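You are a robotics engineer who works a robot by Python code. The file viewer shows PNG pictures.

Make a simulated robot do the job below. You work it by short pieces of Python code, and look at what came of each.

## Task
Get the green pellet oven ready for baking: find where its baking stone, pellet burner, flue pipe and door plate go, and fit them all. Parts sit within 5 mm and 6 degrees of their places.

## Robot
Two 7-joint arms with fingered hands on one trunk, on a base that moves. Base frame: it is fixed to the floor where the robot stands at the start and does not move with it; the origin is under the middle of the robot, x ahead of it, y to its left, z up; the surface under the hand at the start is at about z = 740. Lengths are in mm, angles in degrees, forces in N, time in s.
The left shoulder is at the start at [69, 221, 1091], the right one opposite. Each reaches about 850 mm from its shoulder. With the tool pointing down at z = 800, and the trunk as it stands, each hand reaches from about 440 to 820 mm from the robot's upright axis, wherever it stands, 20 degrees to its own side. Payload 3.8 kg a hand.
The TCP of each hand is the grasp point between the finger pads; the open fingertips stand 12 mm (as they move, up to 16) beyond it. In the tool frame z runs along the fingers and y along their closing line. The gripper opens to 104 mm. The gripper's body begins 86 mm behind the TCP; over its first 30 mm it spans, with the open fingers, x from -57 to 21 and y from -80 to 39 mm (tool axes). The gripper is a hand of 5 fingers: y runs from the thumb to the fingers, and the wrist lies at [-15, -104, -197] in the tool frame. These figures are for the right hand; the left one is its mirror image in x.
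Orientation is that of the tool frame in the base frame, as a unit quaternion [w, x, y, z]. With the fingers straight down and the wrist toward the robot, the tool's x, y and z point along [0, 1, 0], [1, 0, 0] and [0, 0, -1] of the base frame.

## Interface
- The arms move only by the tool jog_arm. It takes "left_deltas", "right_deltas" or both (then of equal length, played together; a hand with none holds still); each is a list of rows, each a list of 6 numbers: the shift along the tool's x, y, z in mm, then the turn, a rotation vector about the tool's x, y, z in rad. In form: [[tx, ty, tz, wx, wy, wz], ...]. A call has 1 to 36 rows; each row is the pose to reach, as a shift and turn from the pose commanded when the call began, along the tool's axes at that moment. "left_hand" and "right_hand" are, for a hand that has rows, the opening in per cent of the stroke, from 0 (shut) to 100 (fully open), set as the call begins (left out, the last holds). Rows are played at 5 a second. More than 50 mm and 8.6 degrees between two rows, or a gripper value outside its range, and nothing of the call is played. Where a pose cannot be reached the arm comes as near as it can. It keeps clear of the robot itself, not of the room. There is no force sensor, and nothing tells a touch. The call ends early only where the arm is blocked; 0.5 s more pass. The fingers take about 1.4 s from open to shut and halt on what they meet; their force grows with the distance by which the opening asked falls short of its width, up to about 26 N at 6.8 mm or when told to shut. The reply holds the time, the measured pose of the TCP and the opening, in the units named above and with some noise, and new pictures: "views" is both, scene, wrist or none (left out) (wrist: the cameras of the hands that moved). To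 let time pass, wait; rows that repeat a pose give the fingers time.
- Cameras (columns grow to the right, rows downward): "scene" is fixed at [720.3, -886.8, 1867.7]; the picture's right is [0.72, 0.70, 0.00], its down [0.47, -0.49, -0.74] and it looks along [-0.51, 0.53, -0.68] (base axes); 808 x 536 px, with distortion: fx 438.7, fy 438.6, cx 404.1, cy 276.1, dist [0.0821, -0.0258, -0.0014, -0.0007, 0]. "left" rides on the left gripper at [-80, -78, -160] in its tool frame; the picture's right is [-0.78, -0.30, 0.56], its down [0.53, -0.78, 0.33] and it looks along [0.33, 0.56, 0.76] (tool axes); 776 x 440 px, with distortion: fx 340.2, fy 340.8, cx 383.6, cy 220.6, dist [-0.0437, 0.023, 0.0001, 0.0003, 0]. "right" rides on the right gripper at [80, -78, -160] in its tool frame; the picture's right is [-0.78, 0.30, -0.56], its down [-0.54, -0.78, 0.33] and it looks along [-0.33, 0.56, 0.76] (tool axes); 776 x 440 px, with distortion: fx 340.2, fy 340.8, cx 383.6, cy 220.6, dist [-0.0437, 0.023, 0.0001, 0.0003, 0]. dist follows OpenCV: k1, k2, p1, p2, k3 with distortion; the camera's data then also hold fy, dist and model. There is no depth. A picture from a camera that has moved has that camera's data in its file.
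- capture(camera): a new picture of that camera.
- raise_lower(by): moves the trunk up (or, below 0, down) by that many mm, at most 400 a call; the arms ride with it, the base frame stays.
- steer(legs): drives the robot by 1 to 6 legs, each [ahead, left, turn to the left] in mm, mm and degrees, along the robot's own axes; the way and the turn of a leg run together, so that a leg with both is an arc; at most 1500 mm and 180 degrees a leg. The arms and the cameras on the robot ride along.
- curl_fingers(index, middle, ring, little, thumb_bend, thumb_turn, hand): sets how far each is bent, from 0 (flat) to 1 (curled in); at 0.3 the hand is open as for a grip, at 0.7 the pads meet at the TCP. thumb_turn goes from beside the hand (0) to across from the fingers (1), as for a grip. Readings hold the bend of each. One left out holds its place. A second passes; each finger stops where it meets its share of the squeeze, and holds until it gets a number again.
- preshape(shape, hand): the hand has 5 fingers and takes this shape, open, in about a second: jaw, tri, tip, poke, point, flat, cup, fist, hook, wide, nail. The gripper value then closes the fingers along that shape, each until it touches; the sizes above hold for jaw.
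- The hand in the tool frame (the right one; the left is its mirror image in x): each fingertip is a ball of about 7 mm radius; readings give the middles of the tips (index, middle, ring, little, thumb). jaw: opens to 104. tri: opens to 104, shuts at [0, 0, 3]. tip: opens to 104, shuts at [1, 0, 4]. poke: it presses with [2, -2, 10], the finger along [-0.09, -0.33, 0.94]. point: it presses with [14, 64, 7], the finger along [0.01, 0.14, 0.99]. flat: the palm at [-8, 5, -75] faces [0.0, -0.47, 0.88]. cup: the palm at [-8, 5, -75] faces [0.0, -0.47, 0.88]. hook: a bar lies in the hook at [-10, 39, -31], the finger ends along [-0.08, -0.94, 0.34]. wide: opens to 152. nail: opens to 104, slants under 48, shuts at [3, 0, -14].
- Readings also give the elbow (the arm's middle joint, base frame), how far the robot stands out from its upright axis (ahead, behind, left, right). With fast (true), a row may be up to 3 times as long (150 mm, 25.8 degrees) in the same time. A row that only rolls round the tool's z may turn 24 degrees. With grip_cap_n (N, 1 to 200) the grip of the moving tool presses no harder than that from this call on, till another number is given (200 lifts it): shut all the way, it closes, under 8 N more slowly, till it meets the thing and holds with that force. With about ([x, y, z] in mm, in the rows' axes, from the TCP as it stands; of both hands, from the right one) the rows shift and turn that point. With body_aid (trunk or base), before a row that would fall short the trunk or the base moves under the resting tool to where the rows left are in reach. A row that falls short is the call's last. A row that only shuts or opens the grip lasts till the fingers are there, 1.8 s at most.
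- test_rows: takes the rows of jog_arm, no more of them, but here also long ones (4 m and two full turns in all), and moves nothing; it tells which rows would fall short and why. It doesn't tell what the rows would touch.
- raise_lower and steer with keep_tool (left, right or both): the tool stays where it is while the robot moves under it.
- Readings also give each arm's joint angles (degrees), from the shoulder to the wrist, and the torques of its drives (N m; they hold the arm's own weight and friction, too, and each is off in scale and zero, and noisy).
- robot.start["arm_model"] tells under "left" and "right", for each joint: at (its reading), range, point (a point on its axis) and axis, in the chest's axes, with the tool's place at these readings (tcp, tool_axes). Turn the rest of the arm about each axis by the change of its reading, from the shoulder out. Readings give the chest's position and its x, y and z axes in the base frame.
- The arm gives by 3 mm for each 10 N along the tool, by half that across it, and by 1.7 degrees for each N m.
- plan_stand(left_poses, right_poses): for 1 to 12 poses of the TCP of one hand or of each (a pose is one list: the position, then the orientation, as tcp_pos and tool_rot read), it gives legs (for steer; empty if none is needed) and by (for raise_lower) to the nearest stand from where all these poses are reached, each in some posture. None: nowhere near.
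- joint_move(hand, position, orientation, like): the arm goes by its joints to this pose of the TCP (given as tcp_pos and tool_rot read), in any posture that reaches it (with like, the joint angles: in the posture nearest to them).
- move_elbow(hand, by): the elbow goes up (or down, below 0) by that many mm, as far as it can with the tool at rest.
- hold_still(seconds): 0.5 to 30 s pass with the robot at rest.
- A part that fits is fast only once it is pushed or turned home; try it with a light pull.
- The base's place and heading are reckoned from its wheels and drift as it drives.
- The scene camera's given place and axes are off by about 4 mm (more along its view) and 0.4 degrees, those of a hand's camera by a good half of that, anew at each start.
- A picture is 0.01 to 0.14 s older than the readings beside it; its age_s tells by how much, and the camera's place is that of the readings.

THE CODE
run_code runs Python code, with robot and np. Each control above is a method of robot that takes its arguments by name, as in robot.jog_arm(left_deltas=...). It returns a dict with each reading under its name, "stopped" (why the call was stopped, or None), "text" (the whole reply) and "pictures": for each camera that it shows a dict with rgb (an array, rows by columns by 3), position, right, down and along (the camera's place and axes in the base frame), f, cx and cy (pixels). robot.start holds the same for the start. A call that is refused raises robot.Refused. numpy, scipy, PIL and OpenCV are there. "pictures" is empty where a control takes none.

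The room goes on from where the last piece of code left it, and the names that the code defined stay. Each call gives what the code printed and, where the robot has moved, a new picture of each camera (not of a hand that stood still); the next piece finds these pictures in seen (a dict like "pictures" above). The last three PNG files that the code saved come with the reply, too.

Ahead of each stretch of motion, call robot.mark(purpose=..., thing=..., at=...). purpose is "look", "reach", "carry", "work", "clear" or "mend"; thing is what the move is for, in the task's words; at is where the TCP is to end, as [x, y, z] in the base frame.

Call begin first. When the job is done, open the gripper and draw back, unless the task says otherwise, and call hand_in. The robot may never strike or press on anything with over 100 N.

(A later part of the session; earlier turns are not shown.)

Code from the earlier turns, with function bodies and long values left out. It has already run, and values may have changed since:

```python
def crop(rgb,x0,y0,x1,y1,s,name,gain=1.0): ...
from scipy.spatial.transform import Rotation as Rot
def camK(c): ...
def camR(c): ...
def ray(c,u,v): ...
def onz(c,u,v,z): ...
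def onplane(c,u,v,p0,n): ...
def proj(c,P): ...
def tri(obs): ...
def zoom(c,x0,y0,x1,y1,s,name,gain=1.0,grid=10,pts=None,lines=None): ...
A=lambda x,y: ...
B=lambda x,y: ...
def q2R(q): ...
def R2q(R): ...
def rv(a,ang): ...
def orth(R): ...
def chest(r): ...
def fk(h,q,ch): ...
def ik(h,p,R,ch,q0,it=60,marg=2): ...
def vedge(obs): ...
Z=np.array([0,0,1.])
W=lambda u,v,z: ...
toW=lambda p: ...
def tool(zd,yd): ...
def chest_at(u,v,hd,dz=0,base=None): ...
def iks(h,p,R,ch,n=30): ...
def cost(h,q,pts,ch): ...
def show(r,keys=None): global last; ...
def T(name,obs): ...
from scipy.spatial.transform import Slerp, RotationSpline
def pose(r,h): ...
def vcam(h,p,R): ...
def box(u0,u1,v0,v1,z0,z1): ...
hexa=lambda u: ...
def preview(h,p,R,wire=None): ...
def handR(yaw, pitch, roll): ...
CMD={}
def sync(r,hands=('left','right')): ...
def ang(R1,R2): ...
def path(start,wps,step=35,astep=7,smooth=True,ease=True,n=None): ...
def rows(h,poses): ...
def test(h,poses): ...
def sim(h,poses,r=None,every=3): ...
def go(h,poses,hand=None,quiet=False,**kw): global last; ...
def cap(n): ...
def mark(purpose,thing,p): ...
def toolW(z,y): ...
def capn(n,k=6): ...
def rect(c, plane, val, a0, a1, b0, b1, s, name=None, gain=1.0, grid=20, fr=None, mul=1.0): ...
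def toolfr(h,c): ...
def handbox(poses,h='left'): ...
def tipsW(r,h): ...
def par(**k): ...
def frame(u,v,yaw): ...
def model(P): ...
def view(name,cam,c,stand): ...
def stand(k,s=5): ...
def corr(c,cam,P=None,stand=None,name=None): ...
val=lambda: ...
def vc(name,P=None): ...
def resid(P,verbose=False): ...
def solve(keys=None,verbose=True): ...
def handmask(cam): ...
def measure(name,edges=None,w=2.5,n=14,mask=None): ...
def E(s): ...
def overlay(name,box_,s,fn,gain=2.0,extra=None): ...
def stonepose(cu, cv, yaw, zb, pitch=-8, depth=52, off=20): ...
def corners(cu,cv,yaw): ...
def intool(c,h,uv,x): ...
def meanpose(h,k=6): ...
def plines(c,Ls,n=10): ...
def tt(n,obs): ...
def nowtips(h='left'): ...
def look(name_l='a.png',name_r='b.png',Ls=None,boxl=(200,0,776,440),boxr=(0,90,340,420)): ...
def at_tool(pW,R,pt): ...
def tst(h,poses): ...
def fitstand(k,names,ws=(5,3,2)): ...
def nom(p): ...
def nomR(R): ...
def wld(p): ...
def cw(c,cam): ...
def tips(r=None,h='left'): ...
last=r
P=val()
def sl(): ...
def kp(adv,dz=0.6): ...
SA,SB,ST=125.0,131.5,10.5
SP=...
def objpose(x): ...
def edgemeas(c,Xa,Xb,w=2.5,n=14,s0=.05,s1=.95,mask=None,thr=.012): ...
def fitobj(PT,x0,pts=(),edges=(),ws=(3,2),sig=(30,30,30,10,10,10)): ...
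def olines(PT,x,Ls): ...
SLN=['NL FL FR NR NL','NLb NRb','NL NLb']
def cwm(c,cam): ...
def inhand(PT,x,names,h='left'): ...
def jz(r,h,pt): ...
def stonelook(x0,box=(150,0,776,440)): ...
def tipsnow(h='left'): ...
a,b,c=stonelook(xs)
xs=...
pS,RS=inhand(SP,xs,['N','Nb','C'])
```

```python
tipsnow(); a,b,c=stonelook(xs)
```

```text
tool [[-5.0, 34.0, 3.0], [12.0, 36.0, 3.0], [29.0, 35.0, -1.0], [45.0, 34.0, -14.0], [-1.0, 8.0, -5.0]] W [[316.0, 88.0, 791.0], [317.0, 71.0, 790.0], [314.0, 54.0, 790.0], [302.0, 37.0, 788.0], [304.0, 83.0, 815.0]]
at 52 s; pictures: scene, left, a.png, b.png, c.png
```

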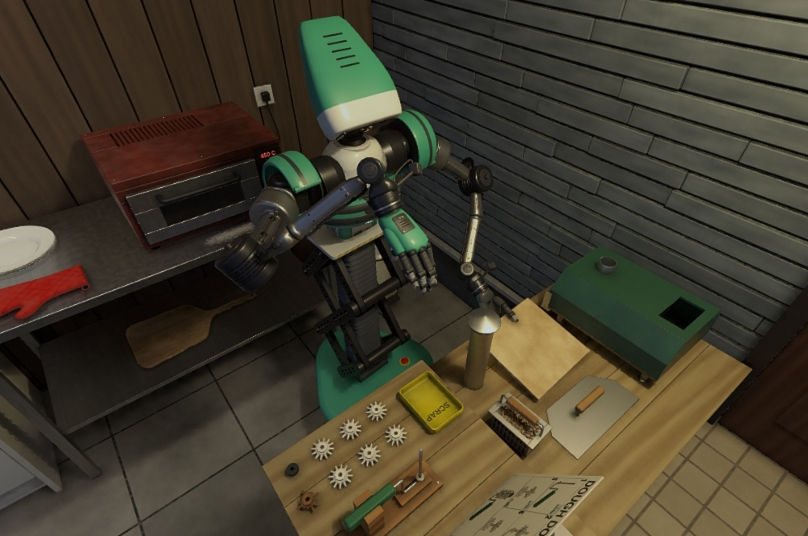

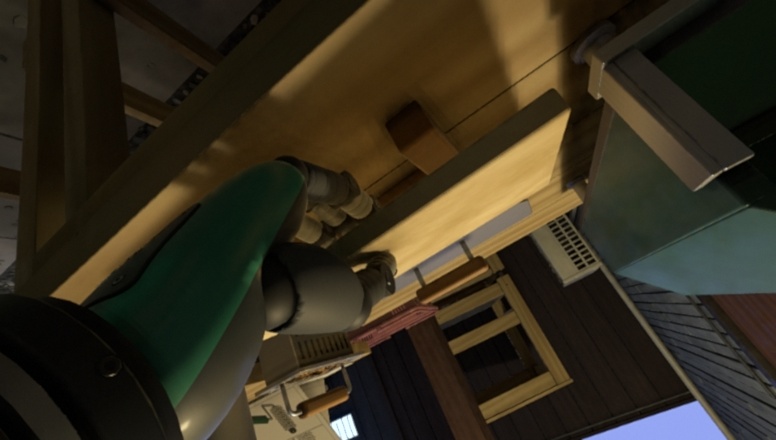

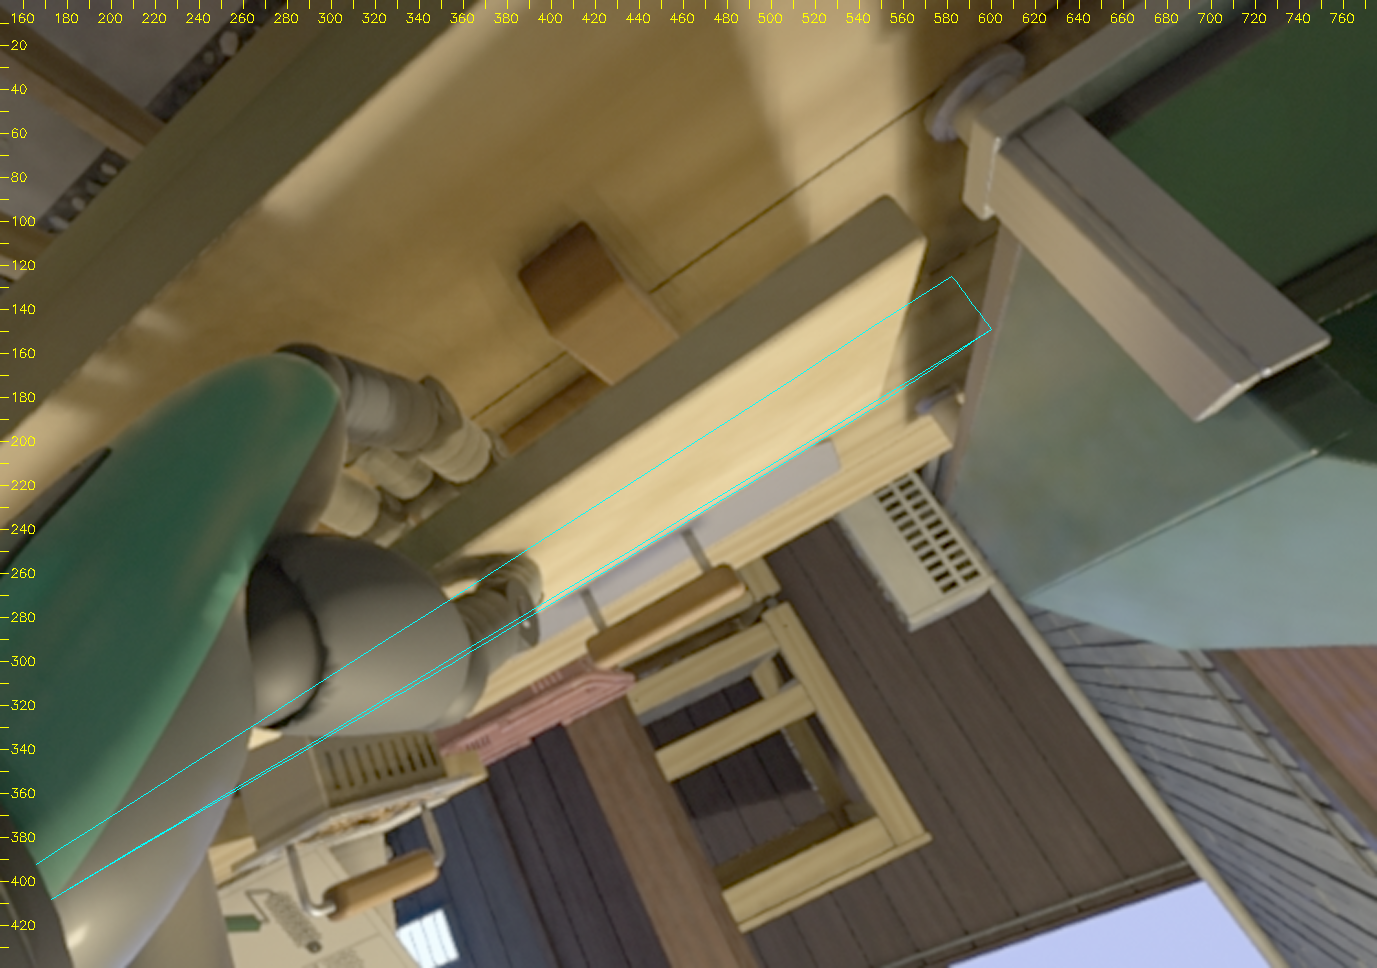

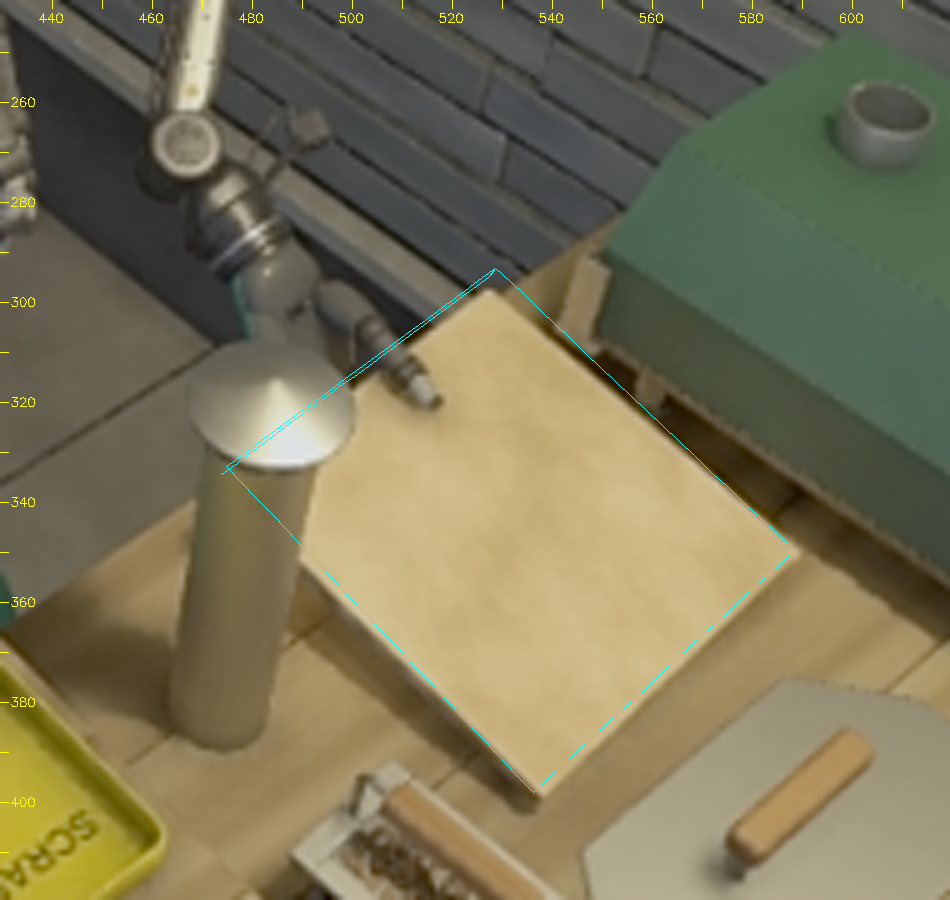

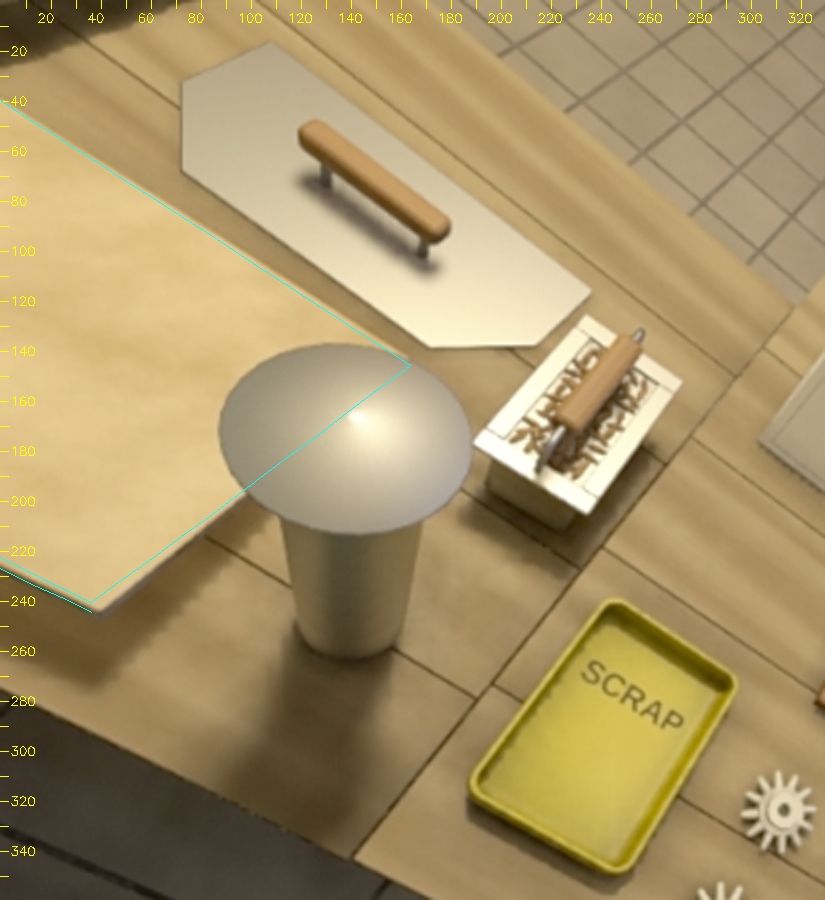

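```python
xs=fitobj(SP,xs,[(a,'NL',570.5,108.5),(a,'NLb',553,88.5),(a,'FL',549,181),(b,'NL',527.5,297),(b,'FL',589.5,349.7),(b,'FR',537.7,398.7),(c,'NR',39,244)],[(a,'NL','NR',.02,.4),(a,'NLb','NRb',.02,.4),(a,'NL','FL'),(b,'FL','FR'),(b,'NL','FL')])
pS,RS=inhand(SP,xs,['N','Nb','C']); print(np.degrees(np.arctan2(RS[1,0],RS[2,0])))
for n,t in (('idx',(-5,34,3)),('mid',(12,36,3)),('ring',(29,35,-1)),('lit',(45,34,-14)),('th',(-1,8,-5))): print(n,RS.T@(np.array(t)-pS)+[125,0,0])
```

```text
pose [390.81, 68.97, 789.28, 0.58, 11.66, 2.73] sd [0.49, 0.36, 0.54, 0.19, 0.21, 0.2] rms 0.53 n 85
N [ 18.    2.2 -40.4]
Nb [ 17.9  11.9 -44.4]
C [16.8 50.  75.1]
22.49917533237804
idx [ 52.5  22.4 -13. ]
mid [ 53.1   5.3 -14.7]
ring [ 48.9 -11.6 -15.1]
lit [ 36.3 -27.5 -19. ]
th [35.2 18.8  8. ]
at 52 s; pictures: none, as the robot has not moved
```

```python
TP=np.array([11,35,3.]); tp0=CMD['left'][0]+CMD['left'][1]@TP
R5=nomR(handR(P['sy'],-27,180)); p5=at_tool(tp0+Z*6,R5,TP)
r=go('left',path(CMD['left'],[(p5,R5)],n=6)); tips()
xg=xs.copy(); xg[4]=0; xg[2]=812; xg[0]-=2
a,b,c=stonelook(xg); tipsnow()
```

```text
left t 53.8 stopped None tcpW [298.7  80.3 821.5] err [ 0.9 -0.5 -7.1] angerr [ 0.2  2.5 -0.4] open 29.7
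   q [26.0, 46.8, -79.5, 88.7, -63.1, -53.6, -53.3] tq [17.5, 4.67, 10.8, 8.6, -3.48, -3.19, -0.02] elbow [ -93.   239.9 1049.3] out [539.0, 344.0, 487.0, 514.0]
open 29.7 [[-7.1, 38.7, 4.2], [10.0, 40.9, 2.8], [26.9, 37.9, 0.4], [43.2, 33.2, -12.2], [-1.0, 9.0, -2.1]] [0.46, 0.45, 0.47, 0.52, 0.8, 1.0]
[[317.1  88.9 788.1]
 [317.3  71.8 785.4]
 [314.4  54.8 787.1]
 [301.5  38.1 786. ]
 [299.3  82.1 812.4]]
tool [[-7.0, 31.0, 9.0], [10.0, 33.0, 8.0], [27.0, 32.0, 5.0], [43.0, 27.0, -7.0], [-1.0, 3.0, 1.0]] W [[317.0, 89.0, 796.0], [318.0, 72.0, 794.0], [316.0, 54.0, 794.0], [303.0, 38.0, 793.0], [299.0, 82.0, 819.0]]
at 54 s; pictures: scene, left, a.png, b.png, c.png
```

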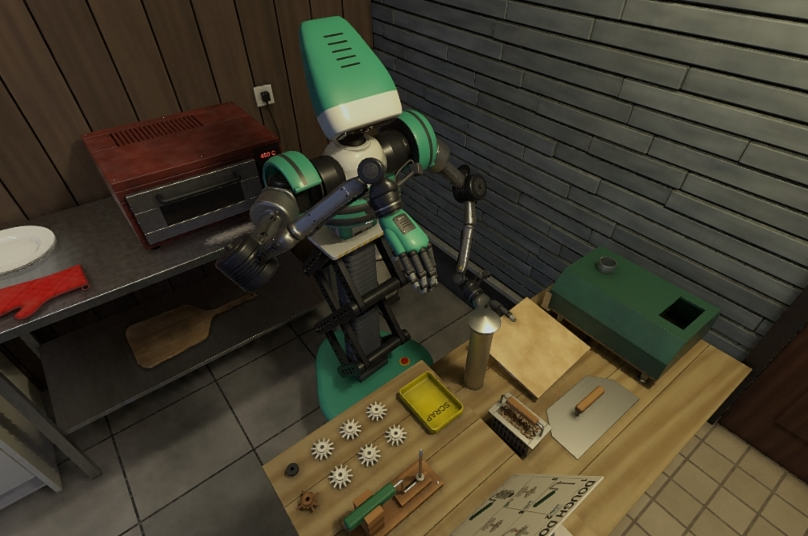

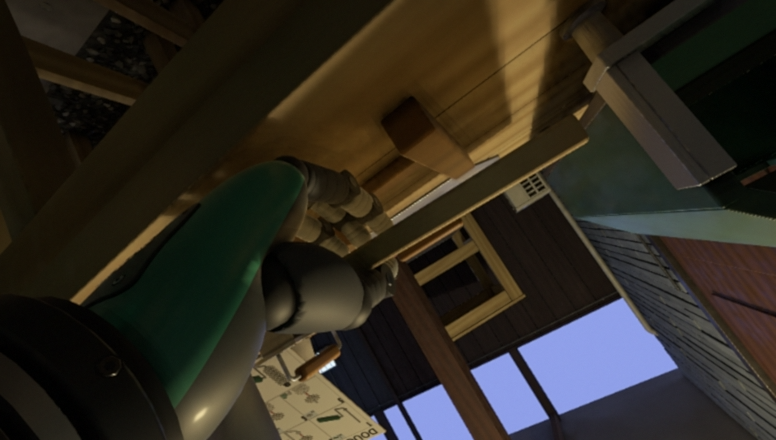

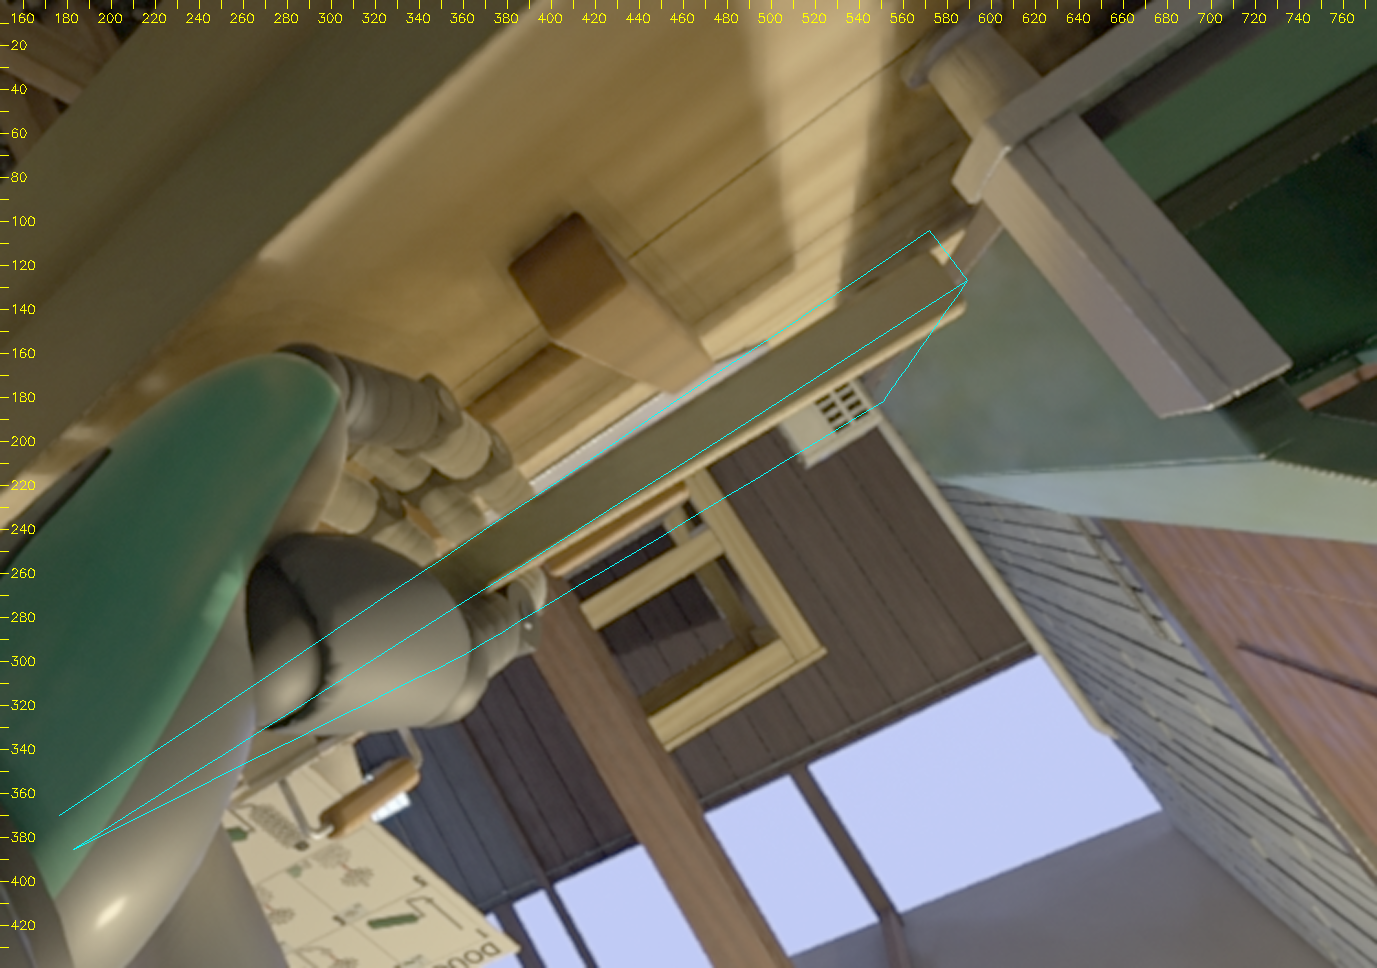

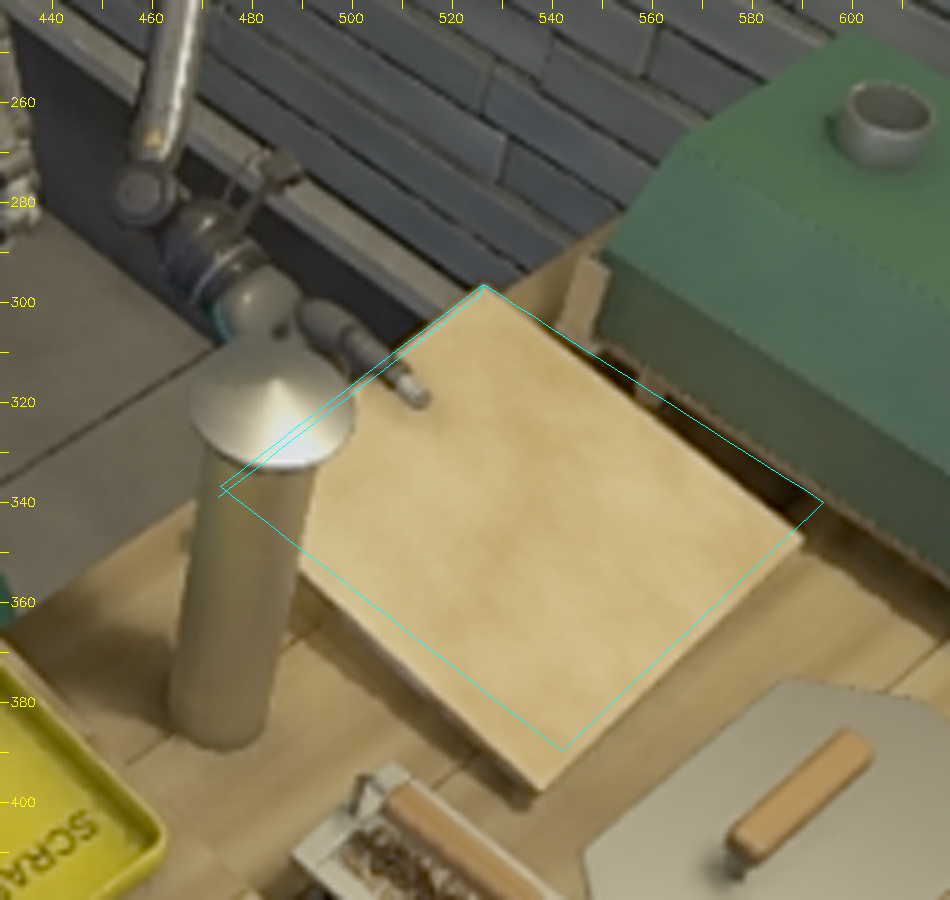

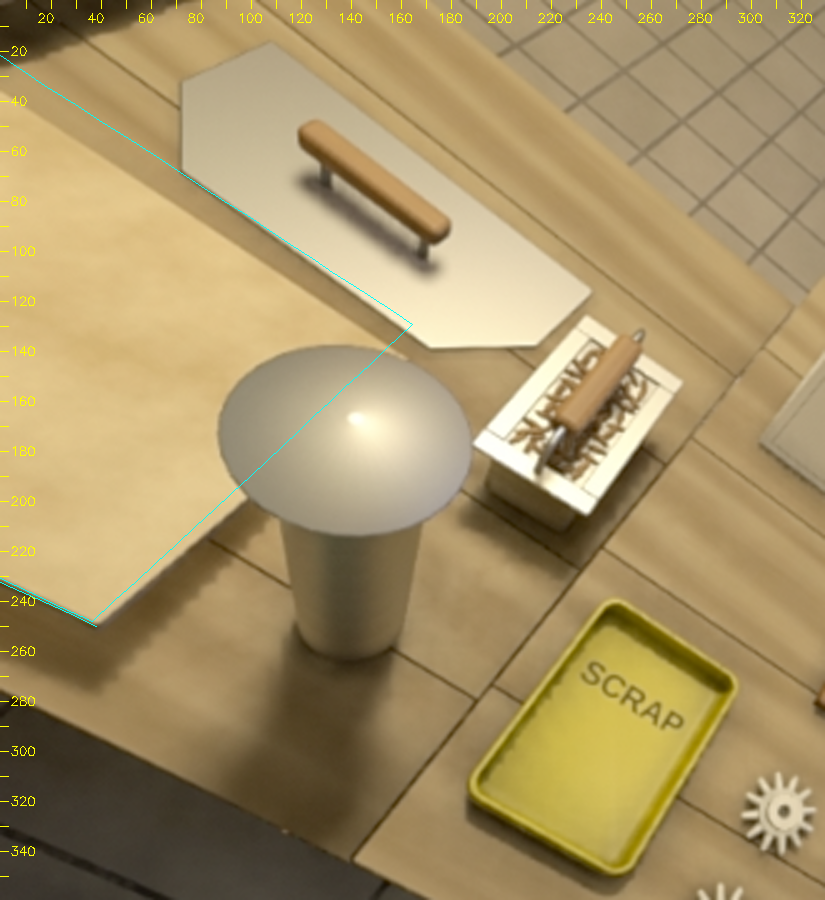

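```python
xs=fitobj(SP,xs,[(a,'NL',588,140),(a,'NLb',571,113),(b,'NL',526.3,296.5),(b,'FL',590.5,347),(b,'FR',538,397.7),(c,'NR',39,249)],[(a,'NL','NR',.02,.4),(b,'FL','FR'),(b,'NL','FL'),(c,'FL','FR',.3,.8)])
pS,RS=inhand(SP,xs,['N','Nb','C']); print(np.degrees(np.arctan2(RS[1,0],RS[2,0])))
for n,t in zip('imrlt',last['left_fingertips']): print(n,RS.T@(np.array(t)-pS)+[125,0,0])
p,R=objpose(xs)
for uu in (60,70,80): print([toW(p+R@np.array([uu,v,-ST])).round(1).tolist() for v in (70,-70)])
print(np.round(jz(last,'left',pS),3).tolist(),np.round(jz(last,'left',(15,-40,-115)),3).tolist(), last['left_joint torques'])
```

```text
pose [388.2, 66.75, 793.38, 2.02, 8.84, 2.9] sd [0.4, 0.47, 0.45, 0.16, 0.19, 0.23] rms 0.44 n 73
N [ 19.1  -5.9 -32.9]
Nb [ 18.8   2.8 -38.7]
C [17.1 62.7 71.5]
33.324732980620446
i [ 56.   24.8 -17.6]
m [ 55.7   7.6 -19.7]
r [ 51.8  -9.1 -18.1]
l [ 38.4 -25.3 -20.6]
t [34.3 19.7  3.9]
[[442.6, 139.9, 776.2], [448.9, 0.2, 771.3]]
[[452.5, 140.4, 774.7], [458.8, 0.7, 769.8]]
[[462.4, 140.9, 773.2], [468.7, 1.2, 768.3]]
[0.563, -0.011, 0.413, 0.233, -0.201, -0.189, 0.002] [0.351, -0.003, 0.256, 0.2, -0.065, -0.061, -0.0] [17.5, 4.67, 10.8, 8.6, -3.48, -3.19, -0.02]
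at 54 s; pictures: none, as the robot has not moved
```

```python
def objcmd(h,xnow,xdes):
    # hand command that takes the held thing from its measured pose to the wanted one (keeps the present sag)
    p,R=objpose(xnow); p2,R2_=objpose(xdes); p,p2=nom(p),nom(p2); R,R2_=nomR(R),nomR(R2_); D=R2_@R.T
    return p2+D@(CMD[h][0]-p),D@CMD[h][1]
xd=np.array([384,67,817.,0,-0.5,2.5])
tg=objcmd('left',xs,xd); print(toW(tg[0]))
r=go('left',path(CMD['left'],[tg],n=7)); tips()
def stonefit(x0,edges,pts=lambda a,b,c:[],ws=(4,2.5,2),pic=True,box=(150,0,776,440)):
    global pS,RS
    a,b,c=cwm(capn('left',6),'left'),cwm(capn('scene',6),'scene'),cwm(capn('right',3),'right')
    x=fitobj(SP,x0,pts(a,b,c),edges(a,b,c),ws=ws,sig=(5,5,5,3,3,3))
    pS,RS=inhand(SP,x,['N']); print('theta',np.degrees(np.arctan2(RS[1,0],RS[2,0])))
    if pic:
        L=olines(SP,x,SLN); zoom(a,*box,2.2,'a.png',2.0,lines=plines(a,L,20)); zoom(b,400,200,640,420,5,'b.png',1.6,lines=plines(b,L,20)); zoom(c,0,0,330,360,2.5,'c.png',1.5,lines=plines(c,L,20))
    return x,(a,b,c)
xs,(a,b,c)=stonefit(xd,lambda a,b,c:[(a,'NL','NR',.02,.4),(b,'FL','FR'),(b,'NL','FL'),(b,'NR','FR',.45,.95),(c,'FL','FR',.3,.8),(c,'NR','FR',.02,.3)])
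```

```text
[289.2  82.2 836.3]
left t 55.9 stopped None tcpW [290.5  80.2 833.2] err [ 1.3 -2.1 -3.1] angerr [-0.   0.6 -0.2] open 30.4
   q [25.8, 42.8, -81.8, 80.9, -76.5, -62.2, -40.3] tq [17.11, 4.86, 9.29, 7.18, -3.39, -4.09, 0.07] elbow [ -90.2  226.2 1038.3] out [539.0, 344.0, 469.0, 514.0]
open 30.4 [[-6.6, 38.9, 4.4], [10.6, 40.3, 2.6], [26.9, 37.9, 0.4], [43.2, 33.2, -12.2], [-2.0, 9.3, -0.9]] [0.46, 0.45, 0.47, 0.52, 0.81, 1.0]
[[315.3  87.2 804. ]
 [315.2  69.9 802.4]
 [312.5  53.6 803.6]
 [300.   36.8 800.6]
 [293.9  82.7 825.1]]
pose [386.07, 67.68, 822.23, -0.28, -2.03, 2.4] sd [0.39, 0.44, 0.42, 0.17, 0.19, 0.23] rms 0.31 n 89
N [ 16.5  -5.5 -32.9]
theta 33.71428537076191
at 56 s; pictures: scene, left, a.png, b.png, c.png
```

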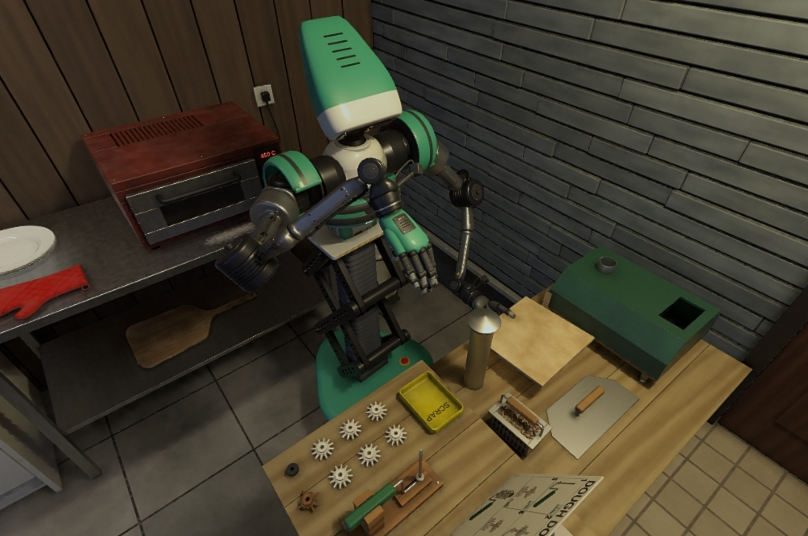

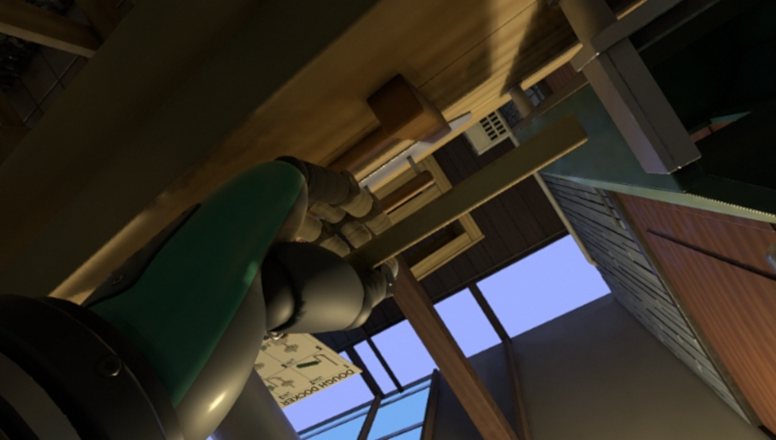

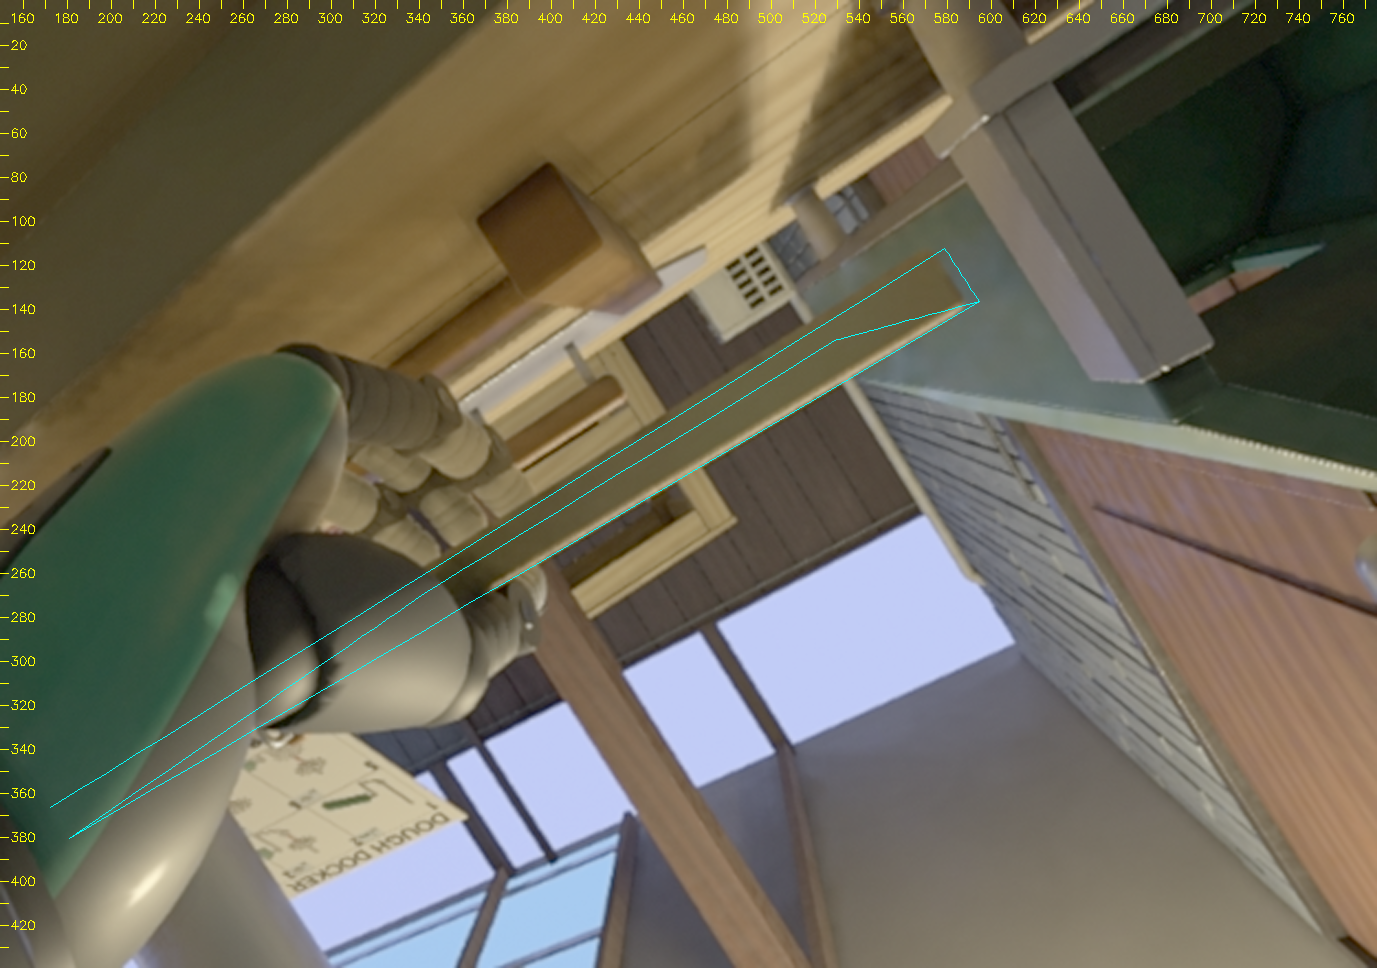

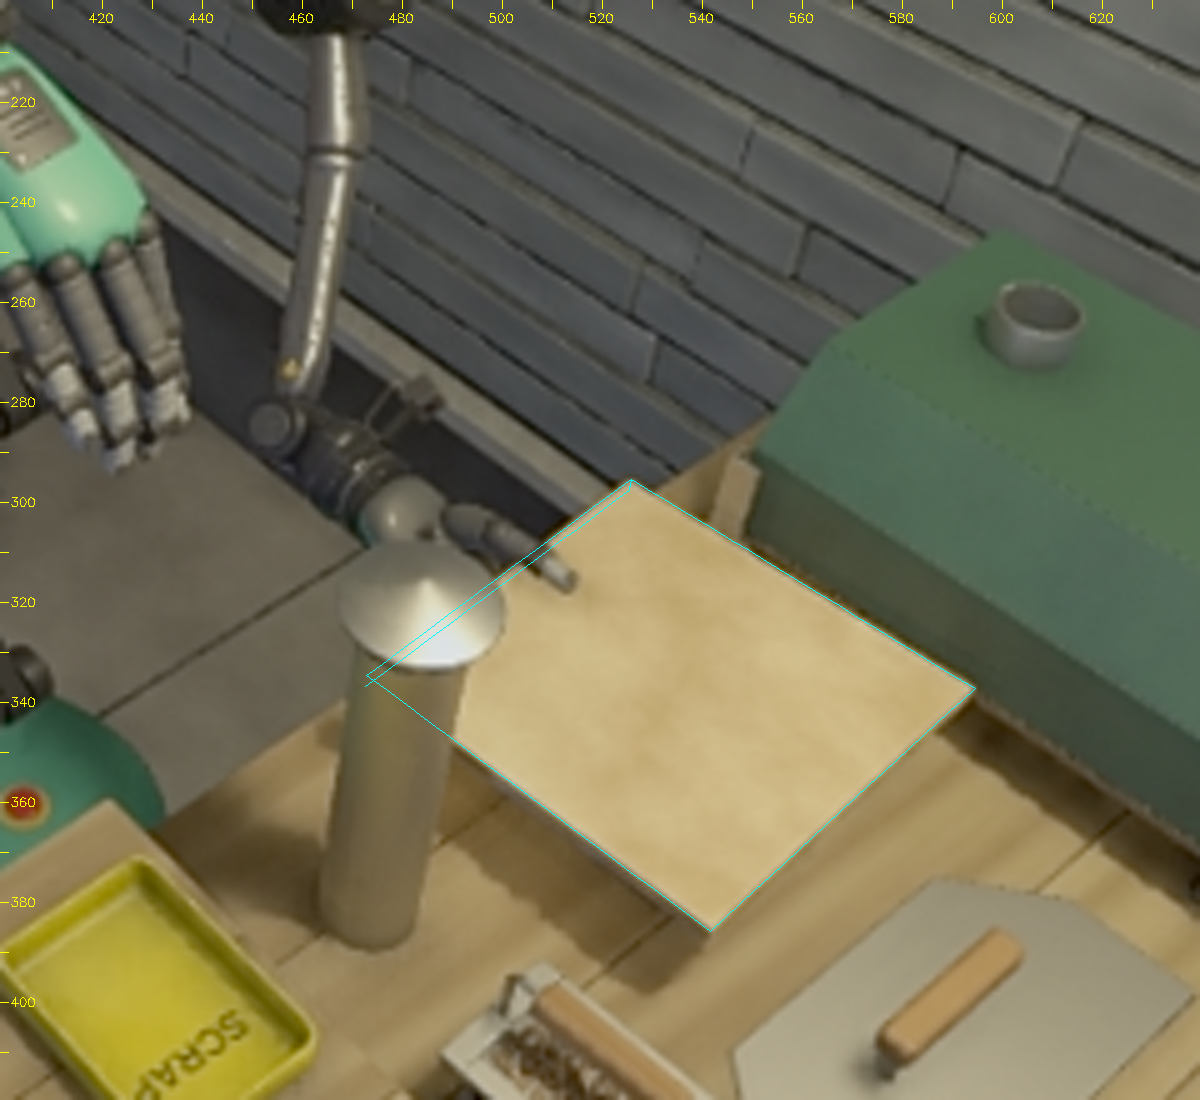

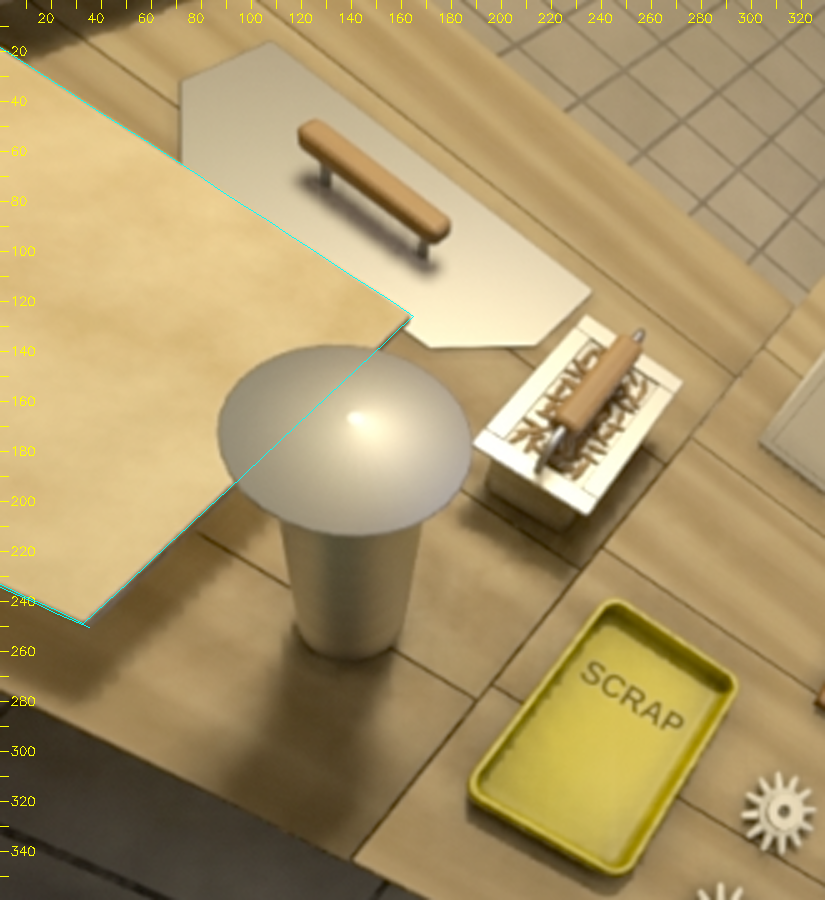

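```python
def smoothpath(start,wps,step,astep=4,ramp=3):
    dense=path(start,wps,n=200,ease=False); pp=np.array([start[0]]+[d[0] for d in dense]); RR=Rot.from_matrix(np.array([start[1]]+[d[1] for d in dense]))
    dl=np.maximum(np.linalg.norm(np.diff(pp,axis=0),axis=1)/step,np.degrees((RR[:-1].inv()*RR[1:]).magnitude())/astep); L=np.r_[0,np.cumsum(dl)]
    N=int(np.ceil(L[-1]+ramp)); w=np.array([min(1,(i+.7)/(ramp+.7),(N-i-.3)/(ramp+.7)) for i in range(N)]); ss=np.cumsum(w)/w.sum()*L[-1]
    idx=np.interp(ss,L,np.arange(len(L))); idx=np.clip(idx,0,len(L)-1)
    return list(zip(np.array([np.interp(idx,np.arange(len(L)),pp[:,k]) for k in range(3)]).T,Slerp(np.arange(len(L)),RR)(idx).as_matrix()))
wp=[(295,66,820,0,-1.5,-2),(195,84,819,0,-1.5,-6),(152,165,818,0,-1.5,-5),(150,290,817,0,-1.5,-2),(158,P['ov']+1,816,0,-1.5,P['oy'])]
PP=smoothpath(CMD['left'],[objcmd('left',xs,np.array(w,float)) for w in wp],step=22)
p0,R0=objpose(xs); Dp=CMD['left'][1].T@(nom(p0)-CMD['left'][0]); DR=CMD['left'][1].T@nomR(R0)
for p,R in PP:
    ps=p+R@Dp; Rs_=R@DR
    Q=np.array([toW(wld(ps+Rs_@np.array([a_,b_,0]))) for a_,b_ in [(t,SB) for t in np.linspace(-SA,SA,40)]+[(SA,t) for t in np.linspace(-SB,SB,40)]+[(t,-SB) for t in np.linspace(-SA,SA,40)]])
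    d=np.hypot(np.maximum(299.5-Q[:,0],0),np.maximum(223-Q[:,1],0)).min(); df=np.hypot(Q[:,0]-357,Q[:,1]+145).min()-32
    print(toW(wld(ps)),'oven',round(d),'flue',round(df))
print(len(PP)); sim('left',PP,every=5); print(tst('left',PP+[objcmd('left',xs,np.array([358,P['ov'],809,0,0,P['oy']]))]))
```

```text
[381.9  67.3 822.1] oven 20 flue 48
[371.9  66.5 821.9] oven 21 flue 47
[355.9  65.6 821.4] oven 24 flue 47
[334.   65.2 820.9] oven 26 flue 47
[312.2  65.4 820.3] oven 26 flue 46
[290.4  66.2 819.9] oven 26 flue 45
[268.6  67.3 819.6] oven 26 flue 43
[246.9  69.1 819.4] oven 26 flue 42
[225.5  72.4 819.3] oven 25 flue 46
[204.9  78.5 819.1] oven 22 flue 58
[187.6  90.7 818.9] oven 12 flue 77
[174.3 107.7 818.6] oven 0 flue 99
[163.7 126.8 818.4] oven 0 flue 120
[155.7 147.4 818.2] oven 7 flue 142
[151.5 169.3 818. ] oven 12 flue 164
[149.9 191.7 817.8] oven 15 flue 185
[149.1 214.1 817.6] oven 17 flue 206
[149.  236.6 817.4] oven 18 flue 228
[149.4 259.  817.3] oven 19 flue 249
[149.8 281.4 817.1] oven 20 flue 271
[150.5 303.7 816.9] oven 20 flue 293
[152.  325.8 816.6] oven 20 flue 315
[154.2 347.9 816.4] oven 18 flue 336
[156.1 364.  816.2] oven 17 flue 352
[157.4 374.1 816.1] oven 16 flue 362
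[158.  378.2 816. ] oven 15 flue 366
26
0 [285.1  82.2 836.3] [ 25.3  43.7 -82.   82.  -77.  -63.  -40.3] 0.0 elbow [ -91.9  228.7 1039.5] wrist [ 64.8  60.1 804. ]
5 [195.2  88.7 835. ] [ 18.6  53.2 -86.6  92.5 -83.8 -69.4 -38.1] 0.0 elbow [-130.6  262.2 1061.2] wrist [-26.4  83.8 804.7]
10 [ 94.2 119.8 834. ] [ 11.2  62.  -92.4  96.2 -93.4 -78.7 -31.7] 0.0 elbow [-165.4  287.9 1090. ] wrist [-127.2  129.9  803.6]
15 [ 55.8 217.8 832.9] [  8.3  69.2 -94.   89.3 -95.6 -84.9 -18.2] 0.0 elbow [-178.6  305.6 1120.5] wrist [-165.9  221.1  802.5]
20 [ 55.4 325.5 832. ] [  8.5  71.3 -93.6  75.2 -94.5 -86.2  -1.9] 0.0 elbow [-179.2  310.3 1130.5] wrist [-166.2  318.7  801.6]
25 [ 62.6 397.9 831.1] [  9.3  68.9 -93.1  60.  -94.2 -85.8  10.9] 0.0 elbow [-175.6  305.1 1119.4] wrist [-158.8  386.3  800.7]
every row is in reach
at 56 s; pictures: scene
```

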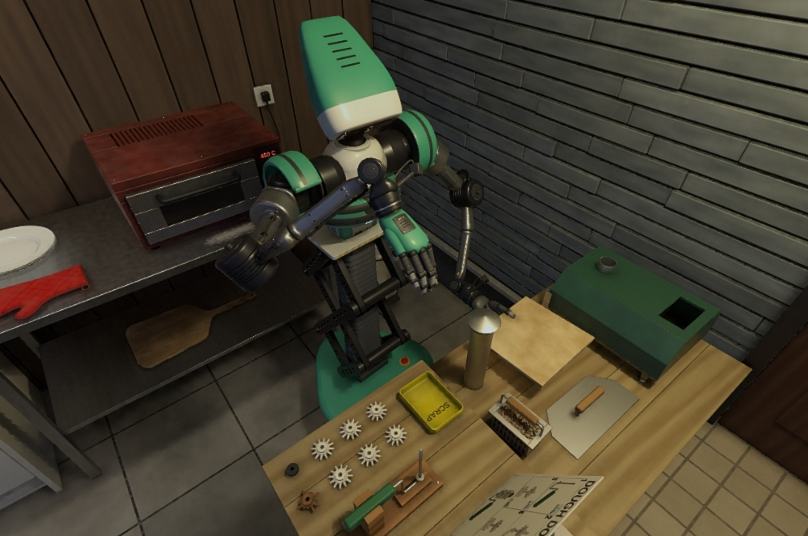

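```python
wp=[(295,66,820,0,-1.5,0),(190,68,819,0,-1.5,-2),(150,100,818,0,-1.5,-1.5),(146,180,818,0,-1.5,-1),(149,290,817,0,-1.5,-.7),(156,P['ov']+1,816,0,-1.5,P['oy'])]
PP=smoothpath(CMD['left'],[objcmd('left',xs,np.array(w,float)) for w in wp],step=22)
ds=[]
for p,R in PP:
    ps=p+R@Dp; Rs_=R@DR
    Q=np.array([toW(wld(ps+Rs_@np.array([a_,b_,0]))) for a_,b_ in [(t,SB) for t in np.linspace(-SA,SA,40)]+[(SA,t) for t in np.linspace(-SB,SB,40)]])
    ds.append(round(np.hypot(np.maximum(299.5-Q[:,0],0),np.maximum(223-Q[:,1],0)).min()))
t=tst('left',PP); print(ds,t)
if min(ds)>=15 and 'every row' in t:
    mark('carry','baking stone',W(262,398,822))
    r=go('left',PP); tips()
    xs,(a,b,c)=stonefit(np.array(wp[-1],float),lambda a,b,c:[(a,'NL','NR',.02,.4),(b,'FL','FR',.5,.95),(b,'NL','FL',.05,.7),(b,'NR','FR'),(b,'NL','NR',.6,.95)])
```

```text
[19, 20, 21, 23, 24, 26, 27, 28, 29, 29, 23, 15, 22, 24, 25, 26, 27, 27, 26, 25, 24, 23, 22, 20, 19, 18, 17] every row is in reach
left t 62.5 stopped None tcpW [ 62.1 397.2 830.6] err [ 1.6 -0.7 -0.5] angerr [-0.2  0.1 -0.3] open 30.9
   q [8.4, 70.4, -91.8, 62.4, -94.9, -85.4, 10.2] tq [7.41, 17.38, 5.87, -2.07, 0.79, -5.52, 0.03] elbow [-181.8  309.6 1124.8] out [538.0, 344.0, 607.0, 512.0]
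open 30.9 [[-6.0, 39.6, 4.2], [11.1, 41.1, 4.6], [27.7, 38.3, -0.5], [43.2, 33.2, -12.2], [-1.5, 9.6, -2.4]] [0.45, 0.44, 0.46, 0.52, 0.81, 1.0]
[[ 87.1 402.  800.7]
 [ 87.9 384.9 800.3]
 [ 81.7 368.4 800.1]
 [ 68.9 353.1 797.9]
 [ 64.2 398.7 821.4]]
pose [155.07, 376.3, 818.52, -1.14, -1.17, -0.29] sd [1.64, 1.56, 1.29, 0.21, 0.5, 0.72] rms 0.49 n 67
N [ 20.6  -3.7 -32.1]
theta 34.262216304849915
at 63 s; pictures: scene, left, a.png, b.png, c.png
```

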